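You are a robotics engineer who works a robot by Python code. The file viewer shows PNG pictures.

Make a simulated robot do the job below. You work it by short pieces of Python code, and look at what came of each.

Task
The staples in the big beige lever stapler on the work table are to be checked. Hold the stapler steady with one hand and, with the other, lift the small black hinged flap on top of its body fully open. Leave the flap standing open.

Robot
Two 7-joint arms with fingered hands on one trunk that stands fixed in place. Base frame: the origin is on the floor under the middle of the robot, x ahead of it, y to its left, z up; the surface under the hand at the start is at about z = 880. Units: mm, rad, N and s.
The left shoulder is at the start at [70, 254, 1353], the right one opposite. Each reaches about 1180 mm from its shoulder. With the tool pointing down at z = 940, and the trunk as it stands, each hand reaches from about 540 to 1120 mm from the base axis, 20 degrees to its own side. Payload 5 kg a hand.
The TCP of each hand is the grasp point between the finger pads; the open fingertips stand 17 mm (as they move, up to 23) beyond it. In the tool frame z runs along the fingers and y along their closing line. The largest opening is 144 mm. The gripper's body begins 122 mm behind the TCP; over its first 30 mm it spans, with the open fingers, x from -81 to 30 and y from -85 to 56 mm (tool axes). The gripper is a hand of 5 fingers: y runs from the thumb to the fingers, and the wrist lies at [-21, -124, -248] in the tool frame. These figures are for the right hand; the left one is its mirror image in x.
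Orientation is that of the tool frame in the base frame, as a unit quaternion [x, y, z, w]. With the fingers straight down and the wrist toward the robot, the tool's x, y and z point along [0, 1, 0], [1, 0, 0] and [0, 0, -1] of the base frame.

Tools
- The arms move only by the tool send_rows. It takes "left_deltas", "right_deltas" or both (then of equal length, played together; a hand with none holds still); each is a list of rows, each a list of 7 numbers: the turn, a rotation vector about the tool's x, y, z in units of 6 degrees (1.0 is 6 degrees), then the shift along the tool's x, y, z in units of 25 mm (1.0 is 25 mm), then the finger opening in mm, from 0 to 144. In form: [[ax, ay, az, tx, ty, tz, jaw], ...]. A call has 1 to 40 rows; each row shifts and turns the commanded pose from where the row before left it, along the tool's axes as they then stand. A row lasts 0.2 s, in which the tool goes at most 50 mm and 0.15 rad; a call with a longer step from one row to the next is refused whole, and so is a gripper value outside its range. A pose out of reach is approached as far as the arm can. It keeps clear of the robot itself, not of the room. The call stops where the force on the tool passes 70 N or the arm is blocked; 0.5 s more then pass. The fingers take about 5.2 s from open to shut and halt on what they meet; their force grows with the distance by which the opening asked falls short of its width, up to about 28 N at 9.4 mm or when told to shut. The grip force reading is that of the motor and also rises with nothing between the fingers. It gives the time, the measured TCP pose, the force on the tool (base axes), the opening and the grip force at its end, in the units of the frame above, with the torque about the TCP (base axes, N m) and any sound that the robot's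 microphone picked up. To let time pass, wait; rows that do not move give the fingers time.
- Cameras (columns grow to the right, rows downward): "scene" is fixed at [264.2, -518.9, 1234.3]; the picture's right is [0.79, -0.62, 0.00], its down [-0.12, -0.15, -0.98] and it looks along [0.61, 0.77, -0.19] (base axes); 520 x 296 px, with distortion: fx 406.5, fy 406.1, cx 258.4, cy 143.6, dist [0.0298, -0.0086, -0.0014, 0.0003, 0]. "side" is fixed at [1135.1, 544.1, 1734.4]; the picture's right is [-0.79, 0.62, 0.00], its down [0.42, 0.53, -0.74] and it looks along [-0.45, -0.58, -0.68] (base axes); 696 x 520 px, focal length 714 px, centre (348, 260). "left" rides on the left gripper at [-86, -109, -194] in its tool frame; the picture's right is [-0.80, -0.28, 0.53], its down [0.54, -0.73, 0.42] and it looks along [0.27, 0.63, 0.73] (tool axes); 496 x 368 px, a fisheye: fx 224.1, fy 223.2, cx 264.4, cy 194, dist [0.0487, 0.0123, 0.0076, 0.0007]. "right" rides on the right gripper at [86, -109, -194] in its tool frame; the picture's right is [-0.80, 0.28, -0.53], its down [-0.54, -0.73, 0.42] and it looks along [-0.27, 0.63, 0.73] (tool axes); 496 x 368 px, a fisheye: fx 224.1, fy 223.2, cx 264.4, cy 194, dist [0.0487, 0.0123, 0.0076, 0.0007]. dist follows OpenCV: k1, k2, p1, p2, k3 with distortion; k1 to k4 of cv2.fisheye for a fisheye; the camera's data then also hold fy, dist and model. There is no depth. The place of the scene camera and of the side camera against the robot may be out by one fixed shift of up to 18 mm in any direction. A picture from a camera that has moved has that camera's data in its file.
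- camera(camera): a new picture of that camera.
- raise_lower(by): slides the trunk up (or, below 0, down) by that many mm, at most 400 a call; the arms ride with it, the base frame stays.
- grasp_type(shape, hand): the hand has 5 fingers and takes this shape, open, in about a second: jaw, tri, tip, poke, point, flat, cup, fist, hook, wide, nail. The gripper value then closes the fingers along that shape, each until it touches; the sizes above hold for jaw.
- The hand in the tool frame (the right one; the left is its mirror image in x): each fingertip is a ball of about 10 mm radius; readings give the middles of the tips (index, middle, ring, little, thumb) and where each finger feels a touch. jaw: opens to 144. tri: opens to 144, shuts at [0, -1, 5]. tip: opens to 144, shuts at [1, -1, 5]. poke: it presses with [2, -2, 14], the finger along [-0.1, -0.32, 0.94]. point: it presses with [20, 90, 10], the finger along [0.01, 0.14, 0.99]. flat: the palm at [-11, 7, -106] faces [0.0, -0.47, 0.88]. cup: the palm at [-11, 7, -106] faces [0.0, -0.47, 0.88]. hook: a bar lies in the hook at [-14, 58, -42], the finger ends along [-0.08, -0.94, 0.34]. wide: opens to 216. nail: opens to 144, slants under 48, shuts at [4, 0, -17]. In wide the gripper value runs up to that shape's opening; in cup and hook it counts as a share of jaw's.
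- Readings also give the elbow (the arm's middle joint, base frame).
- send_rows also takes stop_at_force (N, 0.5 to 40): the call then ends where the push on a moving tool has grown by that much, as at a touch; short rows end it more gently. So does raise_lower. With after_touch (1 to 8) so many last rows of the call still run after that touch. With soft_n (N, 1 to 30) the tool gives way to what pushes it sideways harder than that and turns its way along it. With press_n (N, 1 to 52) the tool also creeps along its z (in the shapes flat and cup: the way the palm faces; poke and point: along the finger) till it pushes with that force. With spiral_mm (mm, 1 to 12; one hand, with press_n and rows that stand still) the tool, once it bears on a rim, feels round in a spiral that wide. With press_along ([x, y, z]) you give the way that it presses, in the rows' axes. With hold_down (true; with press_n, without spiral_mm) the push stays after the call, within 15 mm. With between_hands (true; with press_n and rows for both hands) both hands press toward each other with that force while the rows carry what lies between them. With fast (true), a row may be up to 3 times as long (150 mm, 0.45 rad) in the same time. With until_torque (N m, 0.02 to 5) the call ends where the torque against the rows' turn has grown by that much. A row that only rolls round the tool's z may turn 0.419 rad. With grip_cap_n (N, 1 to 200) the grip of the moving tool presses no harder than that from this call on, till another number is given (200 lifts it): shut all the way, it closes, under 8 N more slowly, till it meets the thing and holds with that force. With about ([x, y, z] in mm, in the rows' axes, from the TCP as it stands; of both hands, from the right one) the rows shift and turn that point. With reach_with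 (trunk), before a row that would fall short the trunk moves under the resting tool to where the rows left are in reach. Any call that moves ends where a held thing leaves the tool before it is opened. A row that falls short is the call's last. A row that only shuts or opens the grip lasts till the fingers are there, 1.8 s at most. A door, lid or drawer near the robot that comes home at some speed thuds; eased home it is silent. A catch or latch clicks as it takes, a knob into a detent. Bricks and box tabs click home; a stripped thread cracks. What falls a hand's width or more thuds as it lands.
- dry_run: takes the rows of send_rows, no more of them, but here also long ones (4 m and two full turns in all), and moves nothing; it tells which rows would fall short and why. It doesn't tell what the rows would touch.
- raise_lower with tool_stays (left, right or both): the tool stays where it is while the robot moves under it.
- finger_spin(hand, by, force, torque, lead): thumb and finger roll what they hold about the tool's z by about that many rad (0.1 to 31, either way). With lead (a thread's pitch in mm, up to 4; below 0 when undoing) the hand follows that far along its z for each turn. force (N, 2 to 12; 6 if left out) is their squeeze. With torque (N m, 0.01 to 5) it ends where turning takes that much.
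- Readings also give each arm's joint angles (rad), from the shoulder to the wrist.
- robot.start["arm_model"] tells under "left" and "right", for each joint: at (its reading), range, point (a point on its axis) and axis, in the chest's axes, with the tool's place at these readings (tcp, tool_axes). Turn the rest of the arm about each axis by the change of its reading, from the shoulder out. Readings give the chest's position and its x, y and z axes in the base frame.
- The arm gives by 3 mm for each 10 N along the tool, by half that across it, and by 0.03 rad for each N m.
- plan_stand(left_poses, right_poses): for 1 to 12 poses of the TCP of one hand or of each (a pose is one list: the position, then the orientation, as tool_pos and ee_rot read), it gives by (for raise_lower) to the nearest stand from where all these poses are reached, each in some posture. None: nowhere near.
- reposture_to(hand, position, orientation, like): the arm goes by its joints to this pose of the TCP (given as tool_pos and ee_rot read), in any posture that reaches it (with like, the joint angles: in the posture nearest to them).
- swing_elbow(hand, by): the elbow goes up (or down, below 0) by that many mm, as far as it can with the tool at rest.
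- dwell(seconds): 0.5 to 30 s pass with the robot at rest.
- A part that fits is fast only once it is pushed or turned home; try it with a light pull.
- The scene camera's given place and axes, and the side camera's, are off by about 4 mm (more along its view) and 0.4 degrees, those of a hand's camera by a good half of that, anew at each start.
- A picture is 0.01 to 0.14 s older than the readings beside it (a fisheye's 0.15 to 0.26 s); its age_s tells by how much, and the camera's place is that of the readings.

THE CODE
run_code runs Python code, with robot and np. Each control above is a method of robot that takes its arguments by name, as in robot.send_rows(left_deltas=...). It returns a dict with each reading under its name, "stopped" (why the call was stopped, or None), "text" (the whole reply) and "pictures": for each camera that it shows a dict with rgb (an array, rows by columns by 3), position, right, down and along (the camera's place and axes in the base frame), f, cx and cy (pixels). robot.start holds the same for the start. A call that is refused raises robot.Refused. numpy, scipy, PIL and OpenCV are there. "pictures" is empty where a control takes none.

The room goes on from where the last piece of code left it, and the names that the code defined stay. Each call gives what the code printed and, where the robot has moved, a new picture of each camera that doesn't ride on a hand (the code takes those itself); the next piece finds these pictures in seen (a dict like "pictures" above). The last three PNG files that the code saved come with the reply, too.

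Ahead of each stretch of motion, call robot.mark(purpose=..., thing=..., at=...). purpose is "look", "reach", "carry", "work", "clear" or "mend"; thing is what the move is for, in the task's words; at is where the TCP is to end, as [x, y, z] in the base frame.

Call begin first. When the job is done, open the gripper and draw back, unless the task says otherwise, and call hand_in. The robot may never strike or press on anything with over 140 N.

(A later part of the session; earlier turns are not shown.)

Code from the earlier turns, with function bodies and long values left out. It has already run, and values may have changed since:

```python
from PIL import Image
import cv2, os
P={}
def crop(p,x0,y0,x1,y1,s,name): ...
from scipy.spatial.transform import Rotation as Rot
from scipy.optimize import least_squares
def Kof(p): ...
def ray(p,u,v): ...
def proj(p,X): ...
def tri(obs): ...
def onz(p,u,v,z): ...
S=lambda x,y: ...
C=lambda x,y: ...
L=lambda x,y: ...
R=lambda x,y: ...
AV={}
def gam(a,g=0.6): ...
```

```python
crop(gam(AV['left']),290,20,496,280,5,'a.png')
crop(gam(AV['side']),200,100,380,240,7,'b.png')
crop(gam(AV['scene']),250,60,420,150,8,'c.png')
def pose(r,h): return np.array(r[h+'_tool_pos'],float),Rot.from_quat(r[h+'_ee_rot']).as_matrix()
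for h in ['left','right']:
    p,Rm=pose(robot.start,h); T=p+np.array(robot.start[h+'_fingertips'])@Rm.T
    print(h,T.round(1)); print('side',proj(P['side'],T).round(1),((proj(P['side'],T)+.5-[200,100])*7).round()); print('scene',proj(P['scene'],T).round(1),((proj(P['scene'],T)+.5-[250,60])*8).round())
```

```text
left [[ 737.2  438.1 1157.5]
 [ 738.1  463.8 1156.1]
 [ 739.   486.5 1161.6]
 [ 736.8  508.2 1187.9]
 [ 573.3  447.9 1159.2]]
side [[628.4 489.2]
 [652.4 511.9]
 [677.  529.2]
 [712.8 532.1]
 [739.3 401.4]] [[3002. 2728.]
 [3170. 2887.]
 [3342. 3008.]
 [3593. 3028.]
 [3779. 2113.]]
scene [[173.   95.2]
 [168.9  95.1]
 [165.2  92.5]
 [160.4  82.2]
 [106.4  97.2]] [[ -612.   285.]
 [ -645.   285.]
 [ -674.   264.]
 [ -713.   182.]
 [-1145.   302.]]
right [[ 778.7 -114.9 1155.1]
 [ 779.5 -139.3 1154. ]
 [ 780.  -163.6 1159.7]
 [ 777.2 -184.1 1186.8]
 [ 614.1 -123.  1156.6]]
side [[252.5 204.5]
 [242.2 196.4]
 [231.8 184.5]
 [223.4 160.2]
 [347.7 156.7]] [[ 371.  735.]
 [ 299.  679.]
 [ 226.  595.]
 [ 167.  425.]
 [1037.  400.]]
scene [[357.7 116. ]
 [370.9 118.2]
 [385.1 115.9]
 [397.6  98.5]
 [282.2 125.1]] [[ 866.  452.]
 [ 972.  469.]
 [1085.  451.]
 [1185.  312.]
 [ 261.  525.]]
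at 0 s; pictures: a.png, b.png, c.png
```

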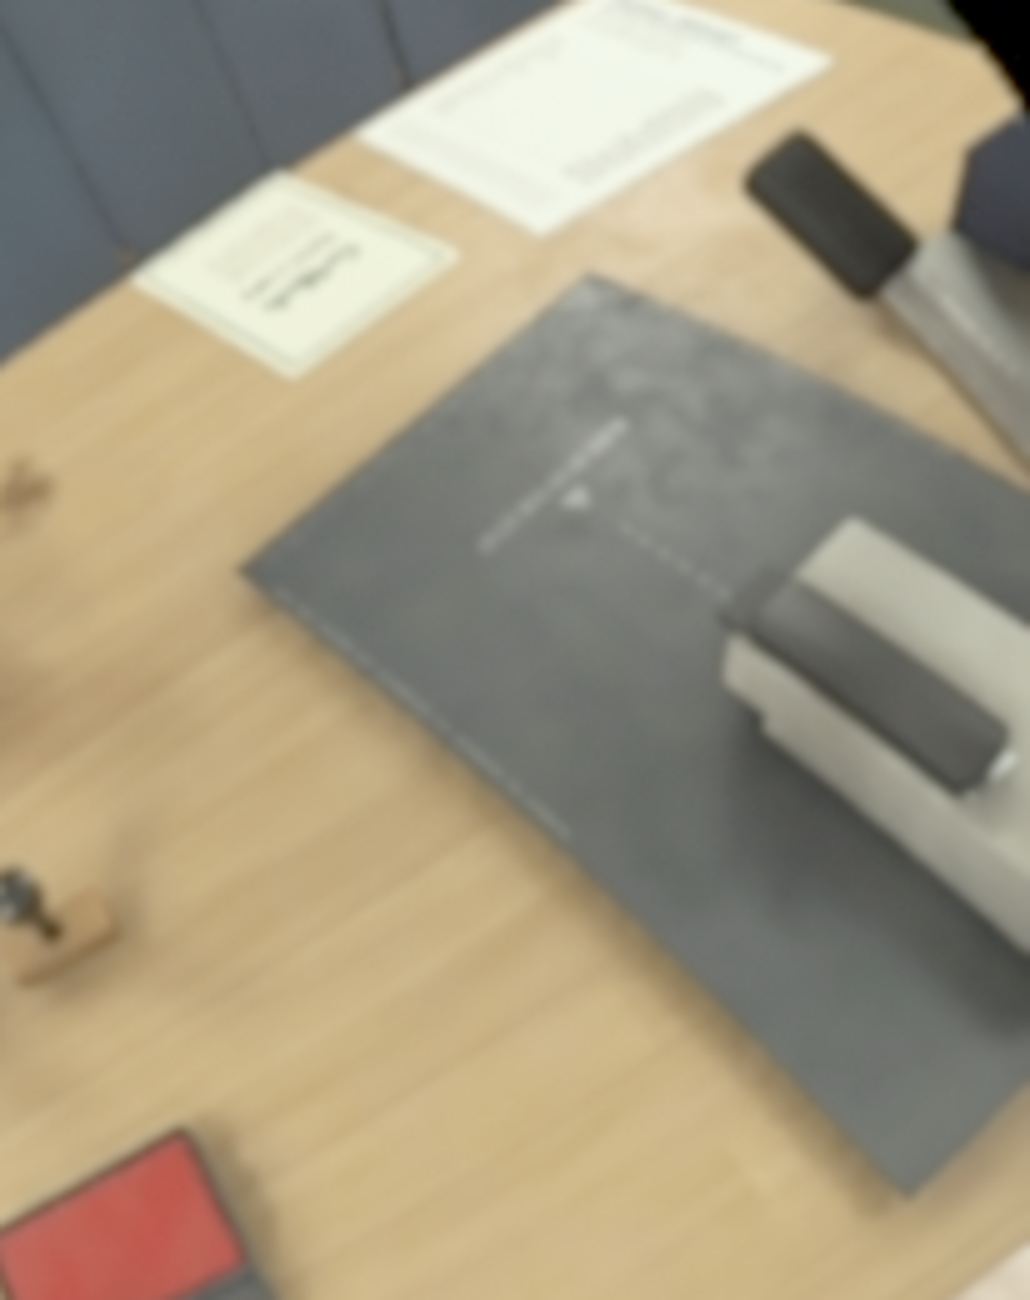

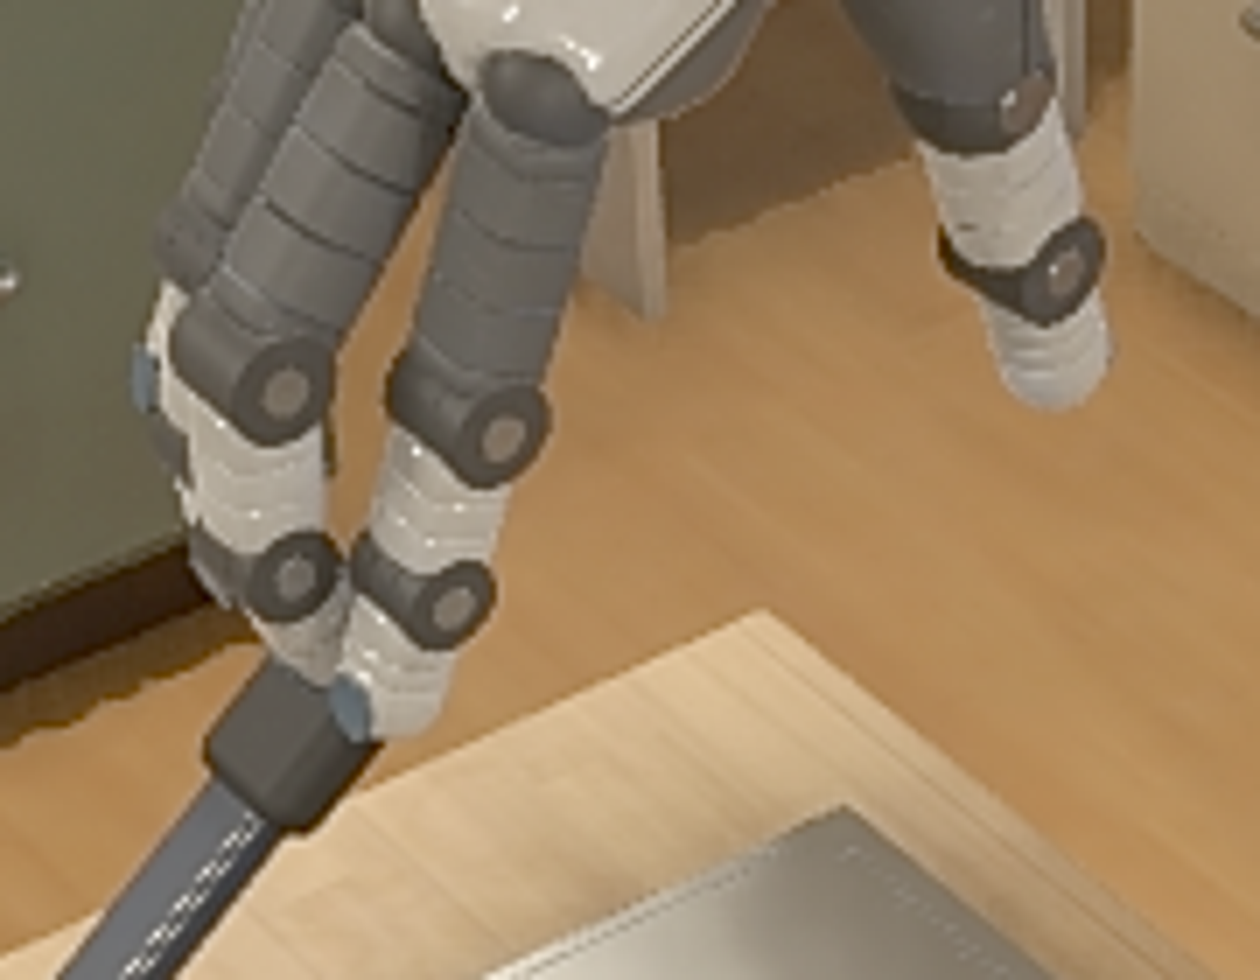

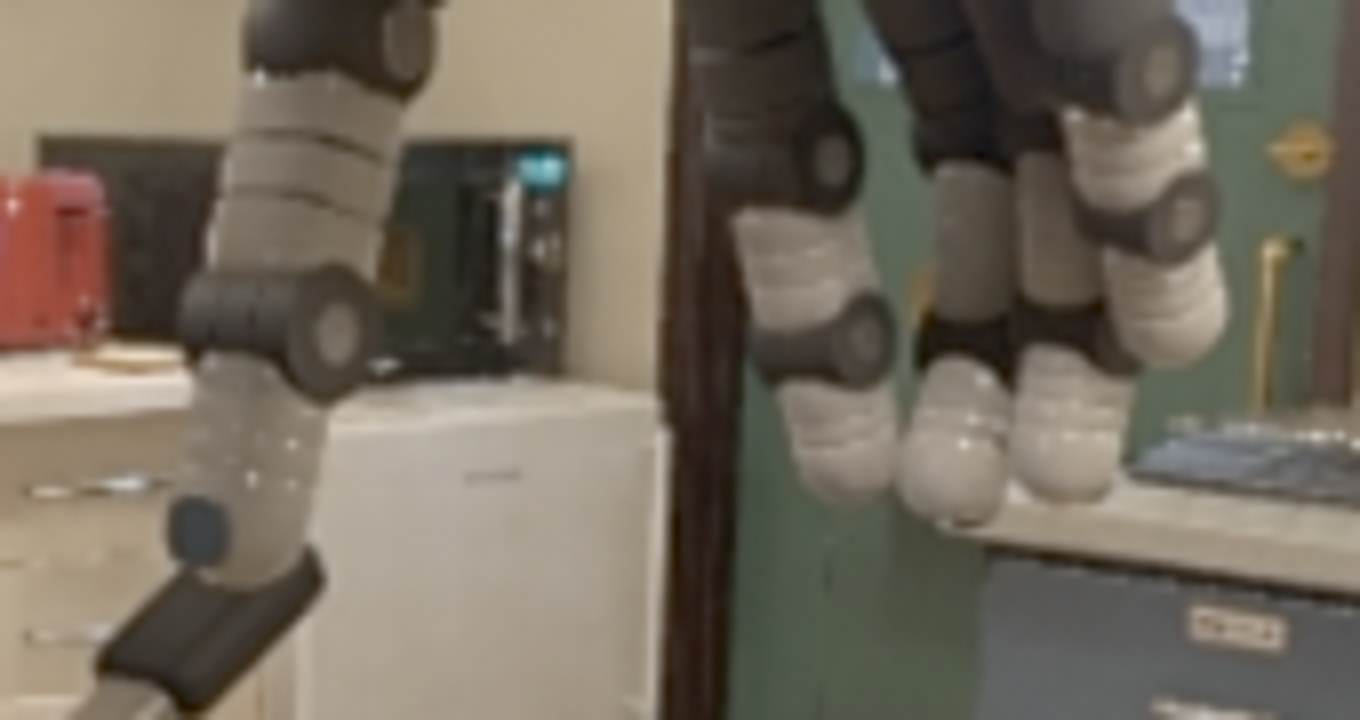

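```python
s4=lambda x,y:('side',140+x/4-.5,260+y/4-.5)
s6=lambda x,y:('side',310+x/6-.5,260+y/6-.5)
s7=lambda x,y:('side',200+x/7-.5,100+y/7-.5)
c6=lambda x,y:('scene',120+x/6-.5,110+y/6-.5)
c8=lambda x,y:('scene',250+x/8-.5,60+y/8-.5)
r5=lambda x,y:('right',x/5-.5,80+y/5-.5)
l5=lambda x,y:('left',290+x/5-.5,20+y/5-.5)
pts={'pl_nl':[s4(1571,511),c6(101,799),r5(17,835),l5(909,1198)],
'pl_nr':[s4(960,100),r5(750,1182)],
'pl_fr':[s4(73,765),c6(1612,685),r5(1077,350),l5(590,271)],
'pl_fl':[c6(985,502),r5(611,96),l5(237,570)],
'tri':[s4(625,829),c6(1097,655),r5(739,365),l5(577,498)],
'lineL':[s4(1212,849),r5(321,425),l5(570,836)],
'lineR':[s4(614,377),r5(906,717),c6(1210,886)],
'cert':[c6(1376,548),r5(893,122),l5(293,380)],
'b_fr':[s4(804,453),c6(951,666),r5(701,584),l5(853,516)],
'b_nl':[s4(1346,280),c6(279,771),r5(225,955)],
}
p,Rm=pose(robot.start,'right'); TR=p+np.array([[9,82,5],[-16,82,6],[-39,83,0],[-61,80,-27],[0,-83,3]])@Rm.T
known=[(TR[0],s7(391,690)),(TR[4],s7(1054,356)),(TR[0],c8(845,452)),(TR[1],c8(951,472)),(TR[2],c8(1063,452)),(TR[3],c8(1168,312)),(TR[4],c8(244,527))]
cams=['scene','side','left','right']
def adj(p,dt,dr):
    q=dict(p); M=Rot.from_rotvec(dr).as_matrix(); q['position']=p['position']+dt
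    for k in ['right','down','along']: q[k]=M@p[k]
    return q
names=list(pts)
X0=np.array([tri([(P[c],u,v) for c,u,v in pts[n]])[0] for n in names])
def mk(x): return {c:adj(P[c],x[3+6*i:6+6*i]+(x[:3] if i<2 else 0),x[6+6*i:9+6*i]) for i,c in enumerate(cams)}
def res(x):
    Q=mk(x); X=x[27:].reshape(-1,3); r=list(x[:3]/10)
    for i in range(4):
        s=1 if i<2 else .55
        r+=list(x[3+6*i:6+6*i]/(3*s))+list(x[6+6*i:9+6*i]/(0.005*s))
    for n,Xi in zip(names,X):
        for c,u,v in pts[n]: r+=list((proj(Q[c],Xi)[0]-[u,v])/.5)
    for Xi,(c,u,v) in known: r+=list((proj(Q[c],Xi)[0]-[u,v])/.8)
    r+=list((X[:7,2]-X[:7,2].mean())/.5)
    return np.array(r)
sol=least_squares(res,np.r_[np.zeros(27),X0.ravel()],x_scale='jac')
Q=mk(sol.x);X=dict(zip(names,sol.x[27:].reshape(-1,3)))
print(sol.cost,sol.x[:3],sol.x[3:27].reshape(4,6).round(4))
for n in X: print(n,X[n].round(1))
u=(X['pl_fl']-X['pl_nl']+X['pl_fr']-X['pl_nr']);u[2]=0;u/=np.linalg.norm(u);v=np.cross([0,0,1],u);print(np.degrees(np.arctan2(u[1],u[0])))
O=(X['pl_nl']+X['pl_nr'])/2;O[2]=0;B=np.array([u,v,[0,0,1]]).T
toS=lambda X:((np.array(X)-O)@B).round(1)
toW=lambda s:O+np.array(s,float)@B.T
def T(*obs):
    X,e=tri([(Q[c],a,b) for c,a,b in obs]); return toS(X),e
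def Z(o,z): return toS(onz(Q[o[0]],o[1],o[2],z))
print(O)
for n in X: print(n,toS(X[n]))
print('tab r',T(s6(328,803),c6(858,596)))
print('flap fr',T(s6(383,745),c6(820,587)))
print('flap nr',T(s6(678,493),c6(577,665)))
print('flap fl',T(s6(480,825),c6(760,566),r5(505,478)))
print('flap nl',T(s6(780,567),r5(347,715)))
print('post nl',T(s6(838,205),c6(397,672),r5(340,990)))
print('lever tip r',T(s6(85,235),c6(1018,112),r5(802,208),l5(800,128)))
print('lever base l',T(s6(783,187),c6(462,608),r5(372,945)))
```

```text
16.996993437950746 [ 6.98528411  1.17438503 -3.21263418] [[ 1.0876e+00 -2.0070e-01  2.2710e-01  1.5000e-03 -4.1000e-03  1.1000e-03]
 [-4.5900e-01  3.0630e-01 -5.1630e-01  2.5000e-03 -2.6000e-03 -3.0000e-04]
 [-1.0280e+00 -1.6850e-01  2.6390e-01 -7.0000e-04 -3.0000e-04 -3.0000e-03]
 [-1.8808e+00 -9.8510e-01  2.0534e+00 -1.7000e-03  4.0000e-04 -1.2000e-03]]
pl_nl [542.2 210.3 894.6]
pl_nr [581.1 -86.5 894.8]
pl_fr [1016.6  -27.5  894.3]
pl_fl [975.8 268.1 894.7]
tri [885.1 105.4 894.4]
lineL [738.9 230.1 894.8]
lineR [779.2 -53.4 894.9]
cert [1100.9  150.8  878.3]
b_fr [763.5  45.3 936.7]
b_nl [556.6 105.2 936.5]
7.65338955658075
[561.67728073  61.89430096   0.        ]
pl_nl [5.000e-01 1.497e+02 8.946e+02]
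pl_nr [-5.000e-01 -1.497e+02  8.948e+02]
pl_fr [ 439.  -149.2  894.3]
pl_fl [437.9 149.2 894.7]
tri [326.4   0.  894.4]
lineL [198.1 143.1 894.8]
lineR [ 200.3 -143.2  894.9]
cert [546.2  16.3 878.3]
b_fr [197.8 -43.3 936.7]
b_nl [8.000e-01 4.360e+01 9.365e+02]
tab r (array([206.3,   8.9, 945.8]), [0.4, 0.4])
flap fr (array([189.8,  10.4, 952.8]), [0.2, 0.2])
flap nr (array([ 86.3,  11.1, 953.9]), [0.6, 0.6])
flap fl (array([191.2,  40.2, 952.6]), [0.8, 0.2, 1.1])
flap nl (array([ 87.2,  41.4, 952.6]), [0.7, 0.7])
post nl (array([  7.3,  -7.3, 979.8]), [0.6, 0.6, 0.9])
lever tip r (array([ 231.7,  -37.4, 1114.4]), [0.4, 0.1, 1.0, 0.8])
lever base l (array([ 23.8, -13.5, 994.8]), [0.7, 0.7, 0.3])
at 0 s; pictures: none, as the robot has not moved
```

```python
from PIL import ImageDraw
import itertools
def boxedges(lo,hi,f=lambda x:x):
    c=np.array(list(itertools.product(*zip(lo,hi))),float); E=[]
    for i in range(8):
        for b in (1,2,4):
            if not i&b: E.append((toW(f(c[i])),toW(f(c[i|b]))))
    return E
def overlay(img,cam,box,s,edges,name,ptsW=[]):
    x0,y0,x1,y1=box
    im=Image.fromarray(img).crop(box).resize((int((x1-x0)*s),int((y1-y0)*s)),Image.BICUBIC); d=ImageDraw.Draw(im)
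    for a,b in edges:
        q=(proj(cam,np.linspace(a,b,8))+.5-[x0,y0])*s; d.line([tuple(x) for x in q],fill=(255,0,0),width=1)
    for pnt in ptsW:
        q=(proj(cam,pnt)[0]+.5-[x0,y0])*s; d.ellipse([q[0]-3,q[1]-3,q[0]+3,q[1]+3],fill=(0,255,0))
    im.save(name)
E=boxedges([0,-44,906],[198,44,937])+boxedges([85,9,938],[191,42.5,953.5])+boxedges([191,9,943.5],[206.5,42.5,946])
overlay(gam(AV['side']),Q['side'],(335,325,455,430),10,E,'a.png')
overlay(gam(AV['scene']),Q['scene'],(200,190,290,250),14,E,'b.png')
crop(gam(AV['scene']),200,190,290,250,14,'c.png')
```

```text
at 0 s; pictures: a.png, b.png, c.png
```

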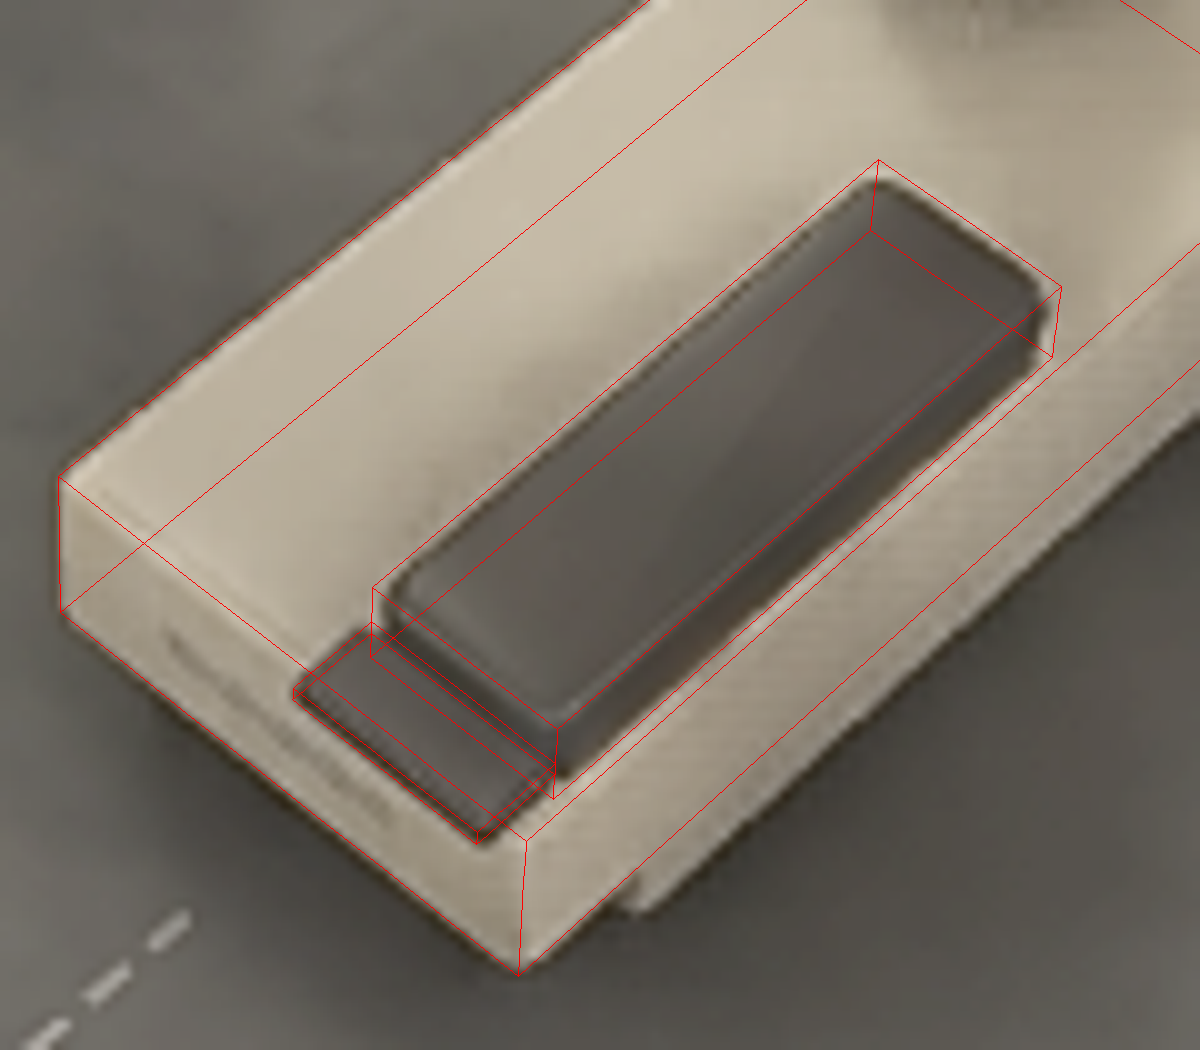

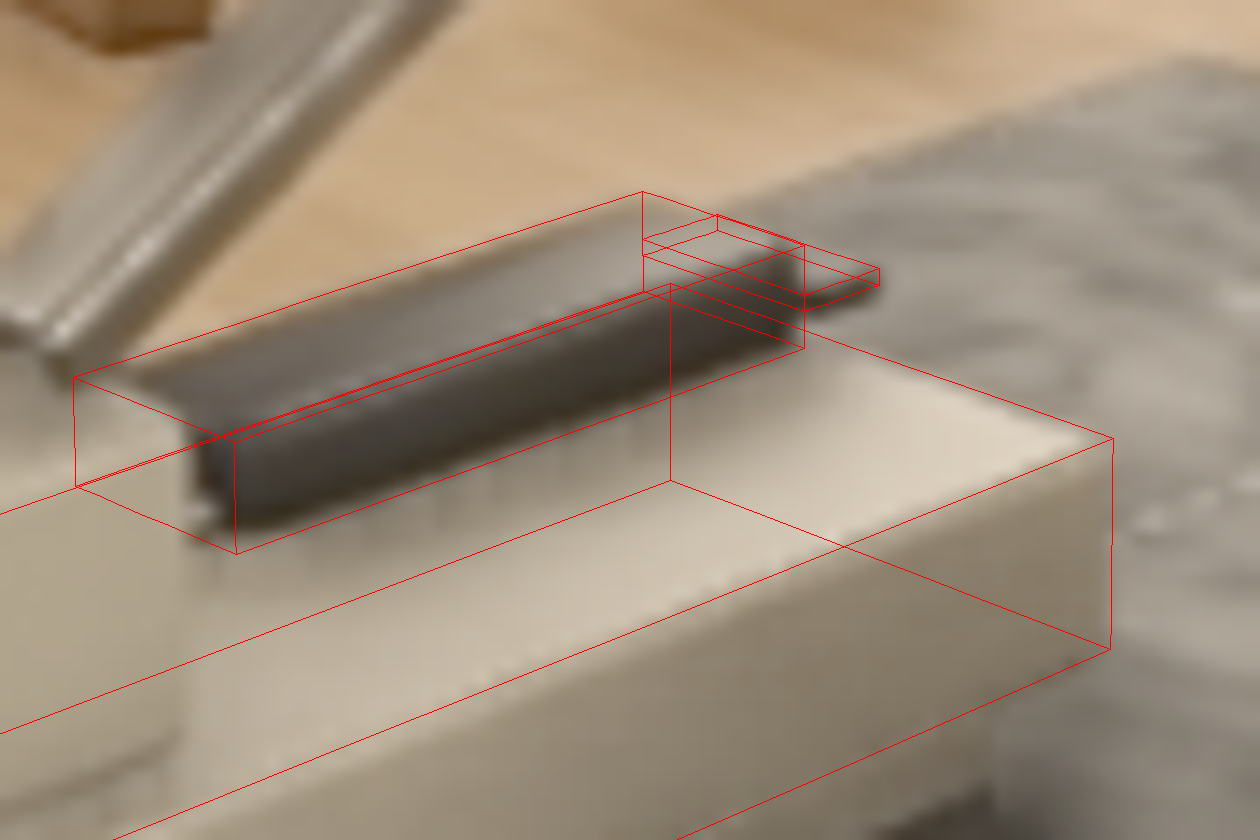

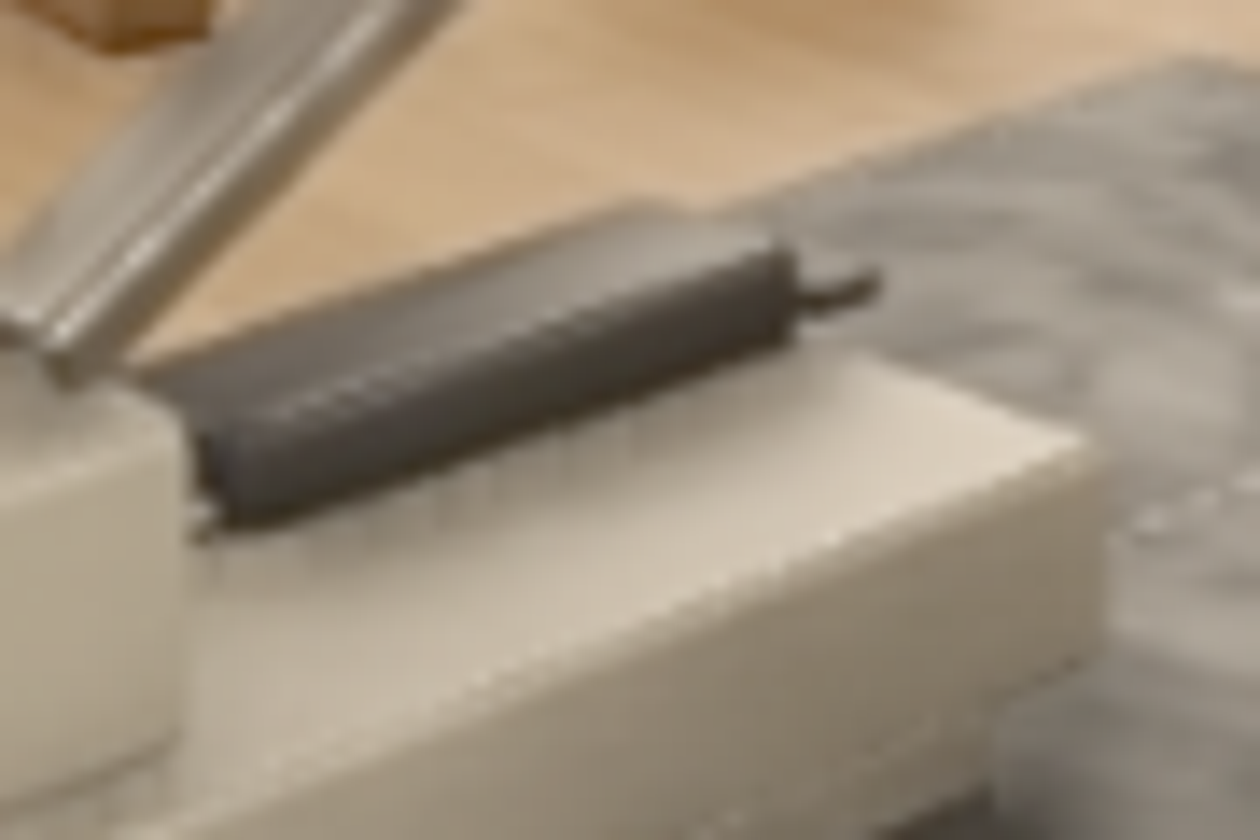

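```python
def TW(*obs): return tri([(Q[c],a,b) for c,a,b in obs])
print('emb handle low end',TW(s7(262,790),('scene',404,193)))
print('emb lever base',TW(s4(200,55),('scene',434,226)))
print('emb pin',TW(('side',220,258),('scene',411,231)))
a=TW(s4(200,55),('scene',434,226))[0];b=TW(s7(262,790),('scene',404,193))[0]
d=(b-a)/np.linalg.norm(b-a)
for k in (40,50,60,70,80): print(k,(b+k*d).round(),proj(Q['scene'],b+k*d))
p,Rm=pose(robot.start,'right')
for n,o in dict(pip=(s7(470,415),c8(785,160)),dip=(s7(425,590),c8(822,345)),mcp=(s7(540,85),('scene',332,35)),tip_ip=(s7(1025,265),c8(280,325))).items():
    Xw,e=TW(*o);print(n,((Xw-p)@Rm).round(),e)
print('hinge',Z(('left',410+483/6-.5,30+857/6-.5),941),Z(('scene',200+200/14-.5,190+515/14-.5),941))
crop(gam(AV['scene']),260,0,520,296,4,'a.png')
```

```text
emb handle low end (array([ 760.9, -215.2, 1058.6]), [2.7, 2.7])
emb lever base (array([ 852.9, -213.9,  987.5]), [2.0, 2.0])
emb pin (array([ 800.7, -208.8,  991.6]), [0.3, 0.3])
40 [ 729. -216. 1083.] [[389.79560138 180.54450432]]
50 [ 721. -216. 1089.] [[386.54868163 177.0628092 ]]
60 [ 713. -216. 1095.] [[383.22947076 173.50266888]]
70 [ 706. -216. 1101.] [[379.83546731 169.86132582]]
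80 [ 698. -216. 1108.] [[376.36404822 166.13588643]]
pip [ 13.  63. -52.] [1.0, 1.0]
dip [ 11.  75. -16.] [0.6, 0.6]
mcp [  28.   48. -119.] [3.6, 3.6]
tip_ip [  8. -68. -28.] [0.9, 0.9]
hinge [ 82.8  18.5 941. ] [ 85.7  17.  941. ]
at 0 s; pictures: a.png
```

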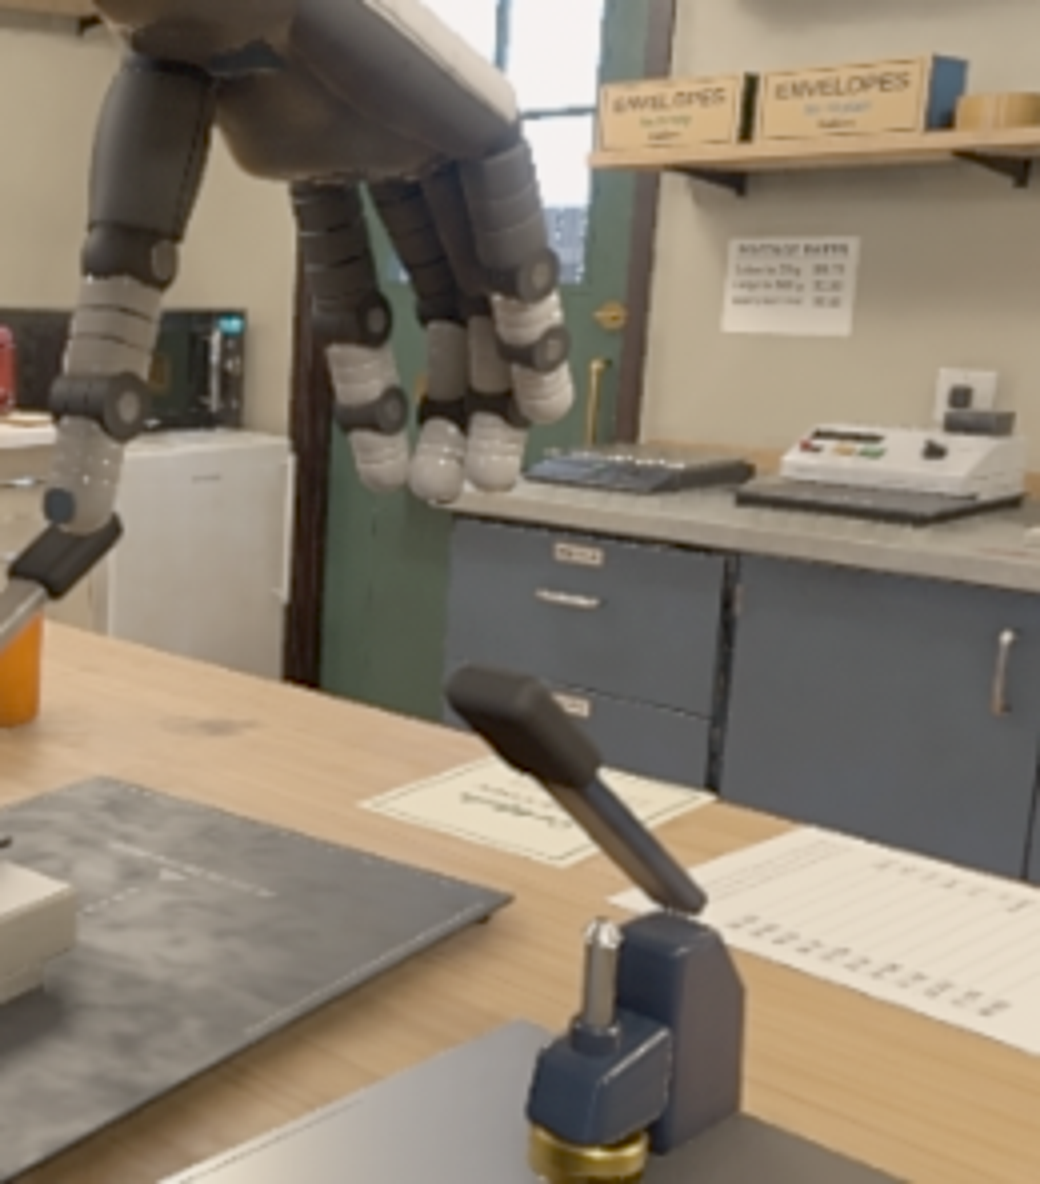

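```python
robot.mark(purpose="reach",thing="stapler body, to hold it steady",at=[625,-55,990])
rr=robot.grasp_type(shape='flat',hand='right');print(rr['text'])
robot.mark(purpose="reach",thing="black hinged flap of the stapler",at=[766,116,932])
rl=robot.grasp_type(shape='poke',hand='left');print(rl['text'])
pl=robot.camera(camera='left')['pictures']['left'];pr=robot.camera(camera='right')['pictures']['right']
Image.fromarray(np.hstack([pl['rgb'],pr['rgb']])).resize((1984,736),Image.BICUBIC).save('c.png')
sc=robot.camera(camera='scene')['pictures']['scene'];sd=robot.camera(camera='side')['pictures']['side']
crop(gam(sc['rgb']),60,0,200,120,8,'a.png');crop(gam(sd['rgb']),596,330,696,520,6,'b.png')
```

```text
t: 0.9
left_tool_pos: [656.1, 448.3, 1161.2]
left_ee_rot: [0.707, 0.707, -0.002, -0.001]
left_contact_force: [0.0, 0.1, -0.5]
left_ft_torque: [-0.02, 0.0, 0.02]
left_finger_gap: 143.3
left_finger_force: 0.0
left_shape: jaw
left_fingertips: [[-9.7, 81.0, 4.5], [16.0, 81.9, 5.9], [38.7, 82.8, 0.4], [60.4, 80.5, -25.9], [0.1, -82.9, 3.2]]
left_joint angles: [0.525, 0.915, -0.019, 2.108, 0.925, -1.763, 0.438]
left_elbow: [243.7, 623.0, 1122.5]
right_tool_pos: [697.6, -123.9, 1160.2]
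right_ee_rot: [0.708, 0.706, -0.001, 0.0]
right_contact_force: [-0.7, -1.0, -0.8]
right_ft_torque: [0.0, 0.0, 0.0]
right_finger_gap: 0.2
right_finger_force: 0.1
right_shape: flat
right_fingertips: [[16.1, 129.1, -24.6], [-15.0, 148.1, -25.6], [-46.2, 135.0, -29.0], [-75.5, 101.1, -44.7], [64.6, 76.6, -65.1]]
right_joint angles: [1.58, 0.77, -1.443, 2.096, -2.128, 1.518, -1.831]
right_elbow: [429.3, -555.3, 1360.5]
trunk travel left (down, up): [-451.0, 489.0]
chest position: [7.5, 1.2, 1352.4]
chest axes: [[1.0, 0.0, -0.0052], [0.0, 1.0, -0.0011], [0.0052, 0.0011, 1.0]]
t: 2.5
left_tool_pos: [655.8, 448.3, 1161.6]
left_ee_rot: [0.707, 0.708, -0.002, -0.001]
left_contact_force: [0.7, 0.8, -0.5]
left_ft_torque: [0.02, -0.02, 0.03]
left_finger_gap: 0.0
left_finger_force: 0.0
left_shape: poke
left_fingertips: [[-1.9, 11.7, 8.5], [11.8, -5.7, -64.9], [35.7, -10.2, -74.8], [54.0, -12.0, -80.7], [-59.3, 53.6, -44.0]]
left_joint angles: [0.525, 0.915, -0.021, 2.108, 0.923, -1.765, 0.44]
left_elbow: [243.7, 623.0, 1122.5]
right_tool_pos: [697.3, -123.8, 1160.2]
right_ee_rot: [0.707, 0.707, -0.001, 0.0]
right_contact_force: [0.4, 0.1, 0.1]
right_ft_torque: [0.0, 0.01, -0.01]
right_finger_gap: 0.2
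right_finger_force: 0.0
right_shape: flat
right_fingertips: [[16.6, 131.5, -29.3], [-16.0, 150.8, -28.0], [-46.5, 139.1, -33.7], [-76.5, 103.9, -46.7], [57.5, 80.0, -67.7]]
right_joint angles: [1.58, 0.771, -1.443, 2.096, -2.126, 1.517, -1.833]
right_elbow: [429.3, -555.3, 1360.5]
trunk travel left (down, up): [-451.0, 489.0]
chest position: [7.3, 1.1, 1352.4]
chest axes: [[1.0, 0.0, -0.0051], [0.0, 1.0, -0.001], [0.0051, 0.001, 1.0]]
at 2 s; pictures: scene, side, c.png, a.png, b.png
```

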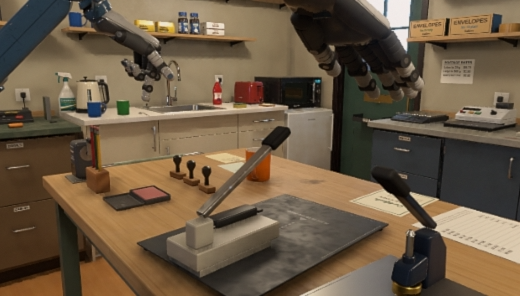

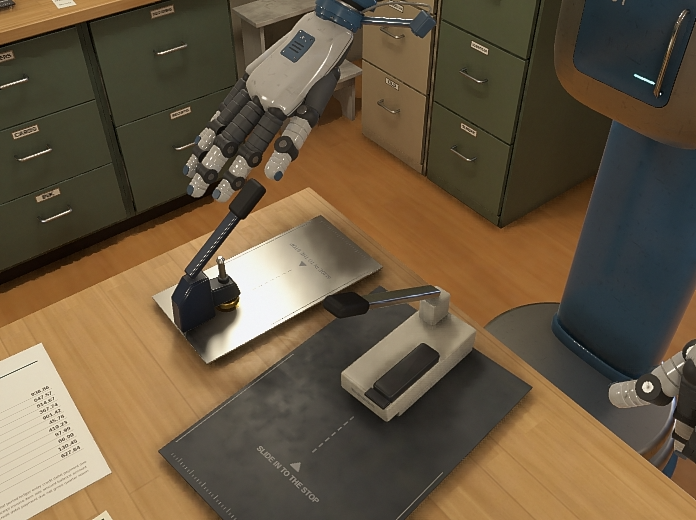

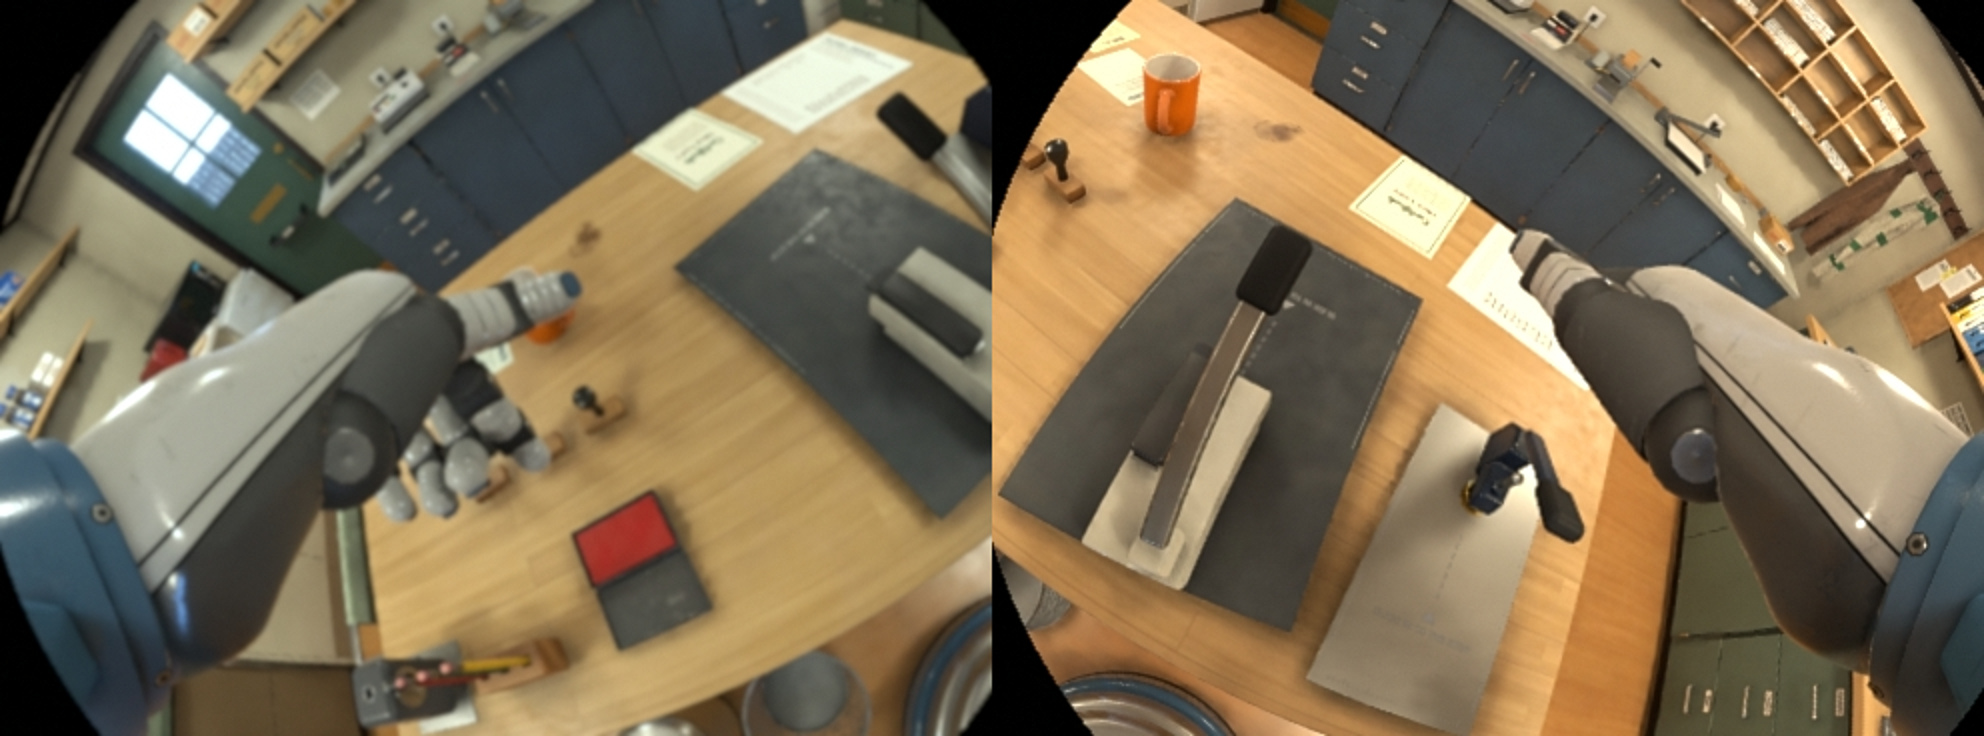

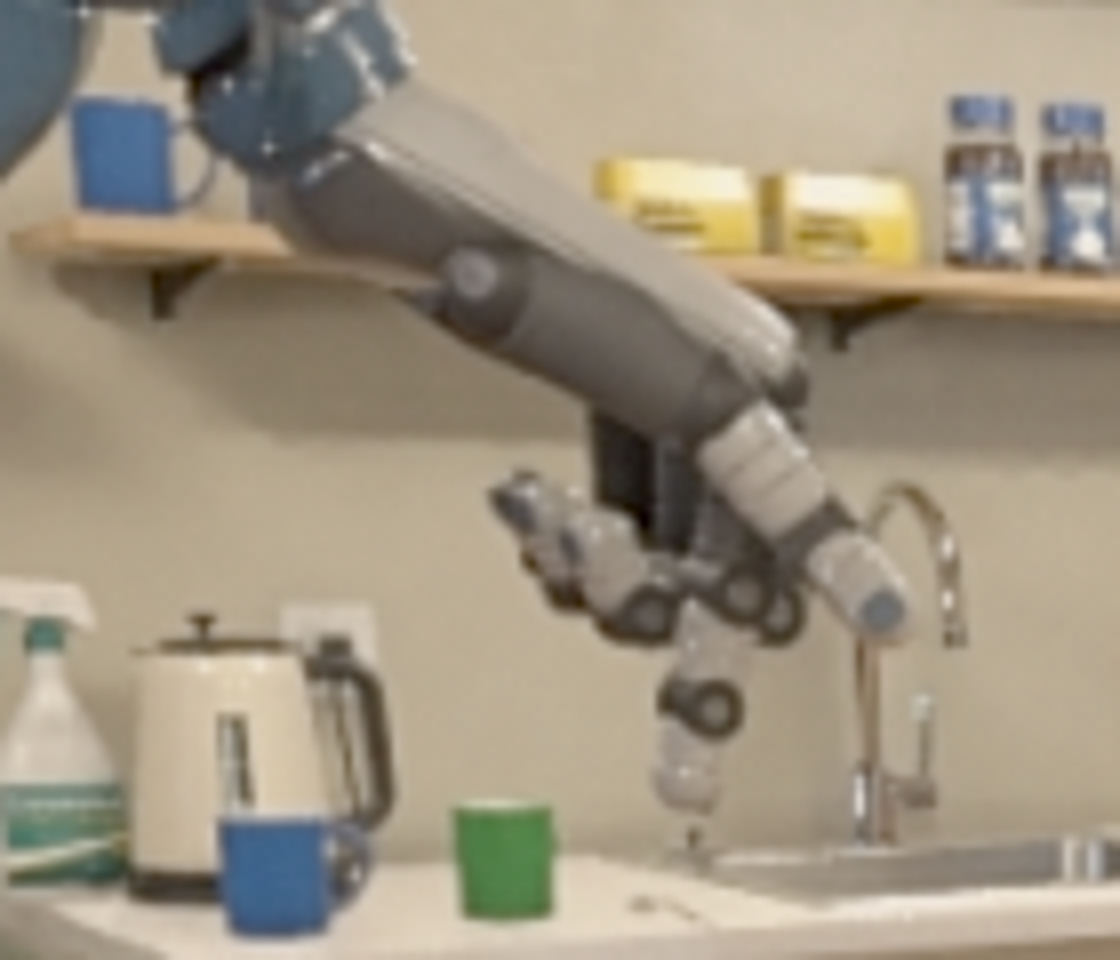

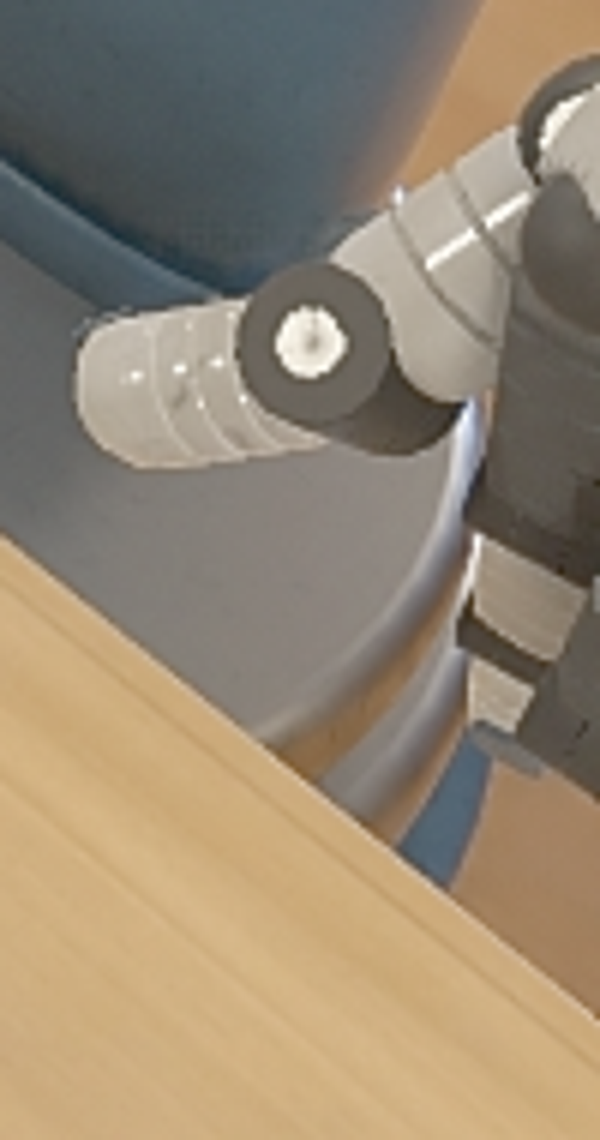

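```python
r0=robot.camera(camera='left');print(r0['text'])
from scipy.spatial.transform import Slerp
R0=np.array([[0,1,0],[1,0,0],[0,0,-1.]]).T
yawS=np.arctan2(u[1],u[0])
def ori(yaw,pitch,roll=0):
    # yaw vs stapler; pitch>0 turns the hand's long axis downward; roll about heading
    return (Rot.from_euler('z',yawS+np.radians(yaw))*Rot.from_euler('x',np.radians(roll))*Rot.from_euler('y',np.radians(pitch))).as_matrix()@R0
tipsR=np.array(rl['right_fingertips'])
mcp=np.array([[18,48,-119],[-10,52,-118],[-37,48,-120],[-62,40,-122.]])
def caps(a,b,r,n,k=8): return [(x,r,n) for x in np.linspace(a,b,k)]
def common():
    H=[]
    for x,m in zip([8,-12,-32,-55],mcp): H+=caps([x,-65,-175],m,25,'palm')
    H+=caps([-21,-84,-197],[-21,-124,-248],52,'wrist')+caps([86,-109,-194],[20,-109,-215],25,'cam')
    return H
HR=common()+caps([25,-35,-140],tipsR[4],15,'thumb')
for i in range(4): HR+=caps(mcp[i],tipsR[i],11,'f%d'%i)
def dseg(X,a,b):
    t=np.clip((X-a)@(b-a)/((b-a)@(b-a)),0,1); return np.linalg.norm(X-a-t[:,None]*(b-a),axis=1)
def dbox(X,lo,hi):
    s=(X-O)@B; return np.linalg.norm(np.maximum(0,np.maximum(np.array(lo)-s,s-np.array(hi))),axis=1)
OB={'lever':lambda X:np.minimum(dseg(X,toW([24,-24,992]),toW([228,-24,1108]))-12,dseg(X,toW([185,-24,1083]),toW([226,-24,1107]))-18),
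'post':lambda X:dbox(X,[6,-42,937],[46,-6,982]),'body':lambda X:dbox(X,[0,-44,895],[198,44,937]),'plate':lambda X:X[:,2]-895,
'emb':lambda X:np.minimum(dseg(X,np.array([705,-213,1100.]),np.array([853,-213,988.]))-20,dseg(X,np.array([800,-210,950.]),np.array([860,-213,950.]))-45)}
def clear(H,p,Rm):
    X=p+np.array([h[0] for h in H])@Rm.T; r=np.array([h[1] for h in H]); out={}
    for n,f in OB.items():
        d=f(X)-r;i=d.argmin();out[n]=(int(d[i]),H[i][2])
    return out
for yaw,pitch,roll in [(80,10,-8),(85,10,-8),(85,15,-10),(75,10,-8),(90,12,-9)]:
    Rm=ori(yaw,pitch,roll);p=toW([165,-20,947])-Rm@tipsR[1]
    print(yaw,pitch,roll,p.round(),clear(HR,p,Rm));print(toS(p+tipsR@Rm.T).tolist())
```

```text
taken
80 10 -8 [706. -89. 943.] {'lever': (25, 'thumb'), 'post': (24, 'thumb'), 'body': (-1, 'f1'), 'plate': (41, 'f1'), 'emb': (21, 'wrist')}
[[129.3, -32.8, 947.0], [165.0, -20.0, 947.0], [191.9, -35.4, 958.8], [212.9, -72.0, 981.7], [75.4, -68.0, 987.7]]
85 10 -8 [719. -90. 943.] {'lever': (33, 'thumb'), 'post': (33, 'thumb'), 'body': (-1, 'f1'), 'plate': (41, 'f1'), 'emb': (19, 'wrist')}
[[130.6, -35.8, 947.0], [165.0, -20.0, 947.0], [193.1, -33.0, 958.8], [217.3, -67.7, 981.7], [79.9, -75.6, 987.7]]
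85 15 -10 [717. -90. 956.] {'lever': (27, 'thumb'), 'post': (28, 'thumb'), 'body': (-1, 'f1'), 'plate': (41, 'f1'), 'emb': (43, 'wrist')}
[[130.3, -35.3, 947.5], [165.0, -20.0, 947.0], [192.6, -32.3, 960.7], [215.6, -65.0, 987.2], [78.0, -70.7, 990.0]]
75 10 -8 [693. -86. 943.] {'lever': (18, 'thumb'), 'post': (16, 'thumb'), 'body': (-1, 'f1'), 'plate': (41, 'f1'), 'emb': (27, 'wrist')}
[[128.3, -29.6, 947.0], [165.0, -20.0, 947.0], [190.4, -37.7, 958.8], [208.2, -76.0, 981.7], [71.5, -60.0, 987.7]]
90 12 -9 [732. -90. 948.] {'lever': (37, 'palm'), 'post': (39, 'thumb'), 'body': (-1, 'f1'), 'plate': (41, 'f1'), 'emb': (29, 'wrist')}
[[132.0, -38.6, 947.1], [165.0, -20.0, 947.0], [193.9, -30.3, 959.7], [220.4, -62.0, 984.2], [84.0, -81.0, 988.4]]
at 2 s; pictures: none, as the robot has not moved
```

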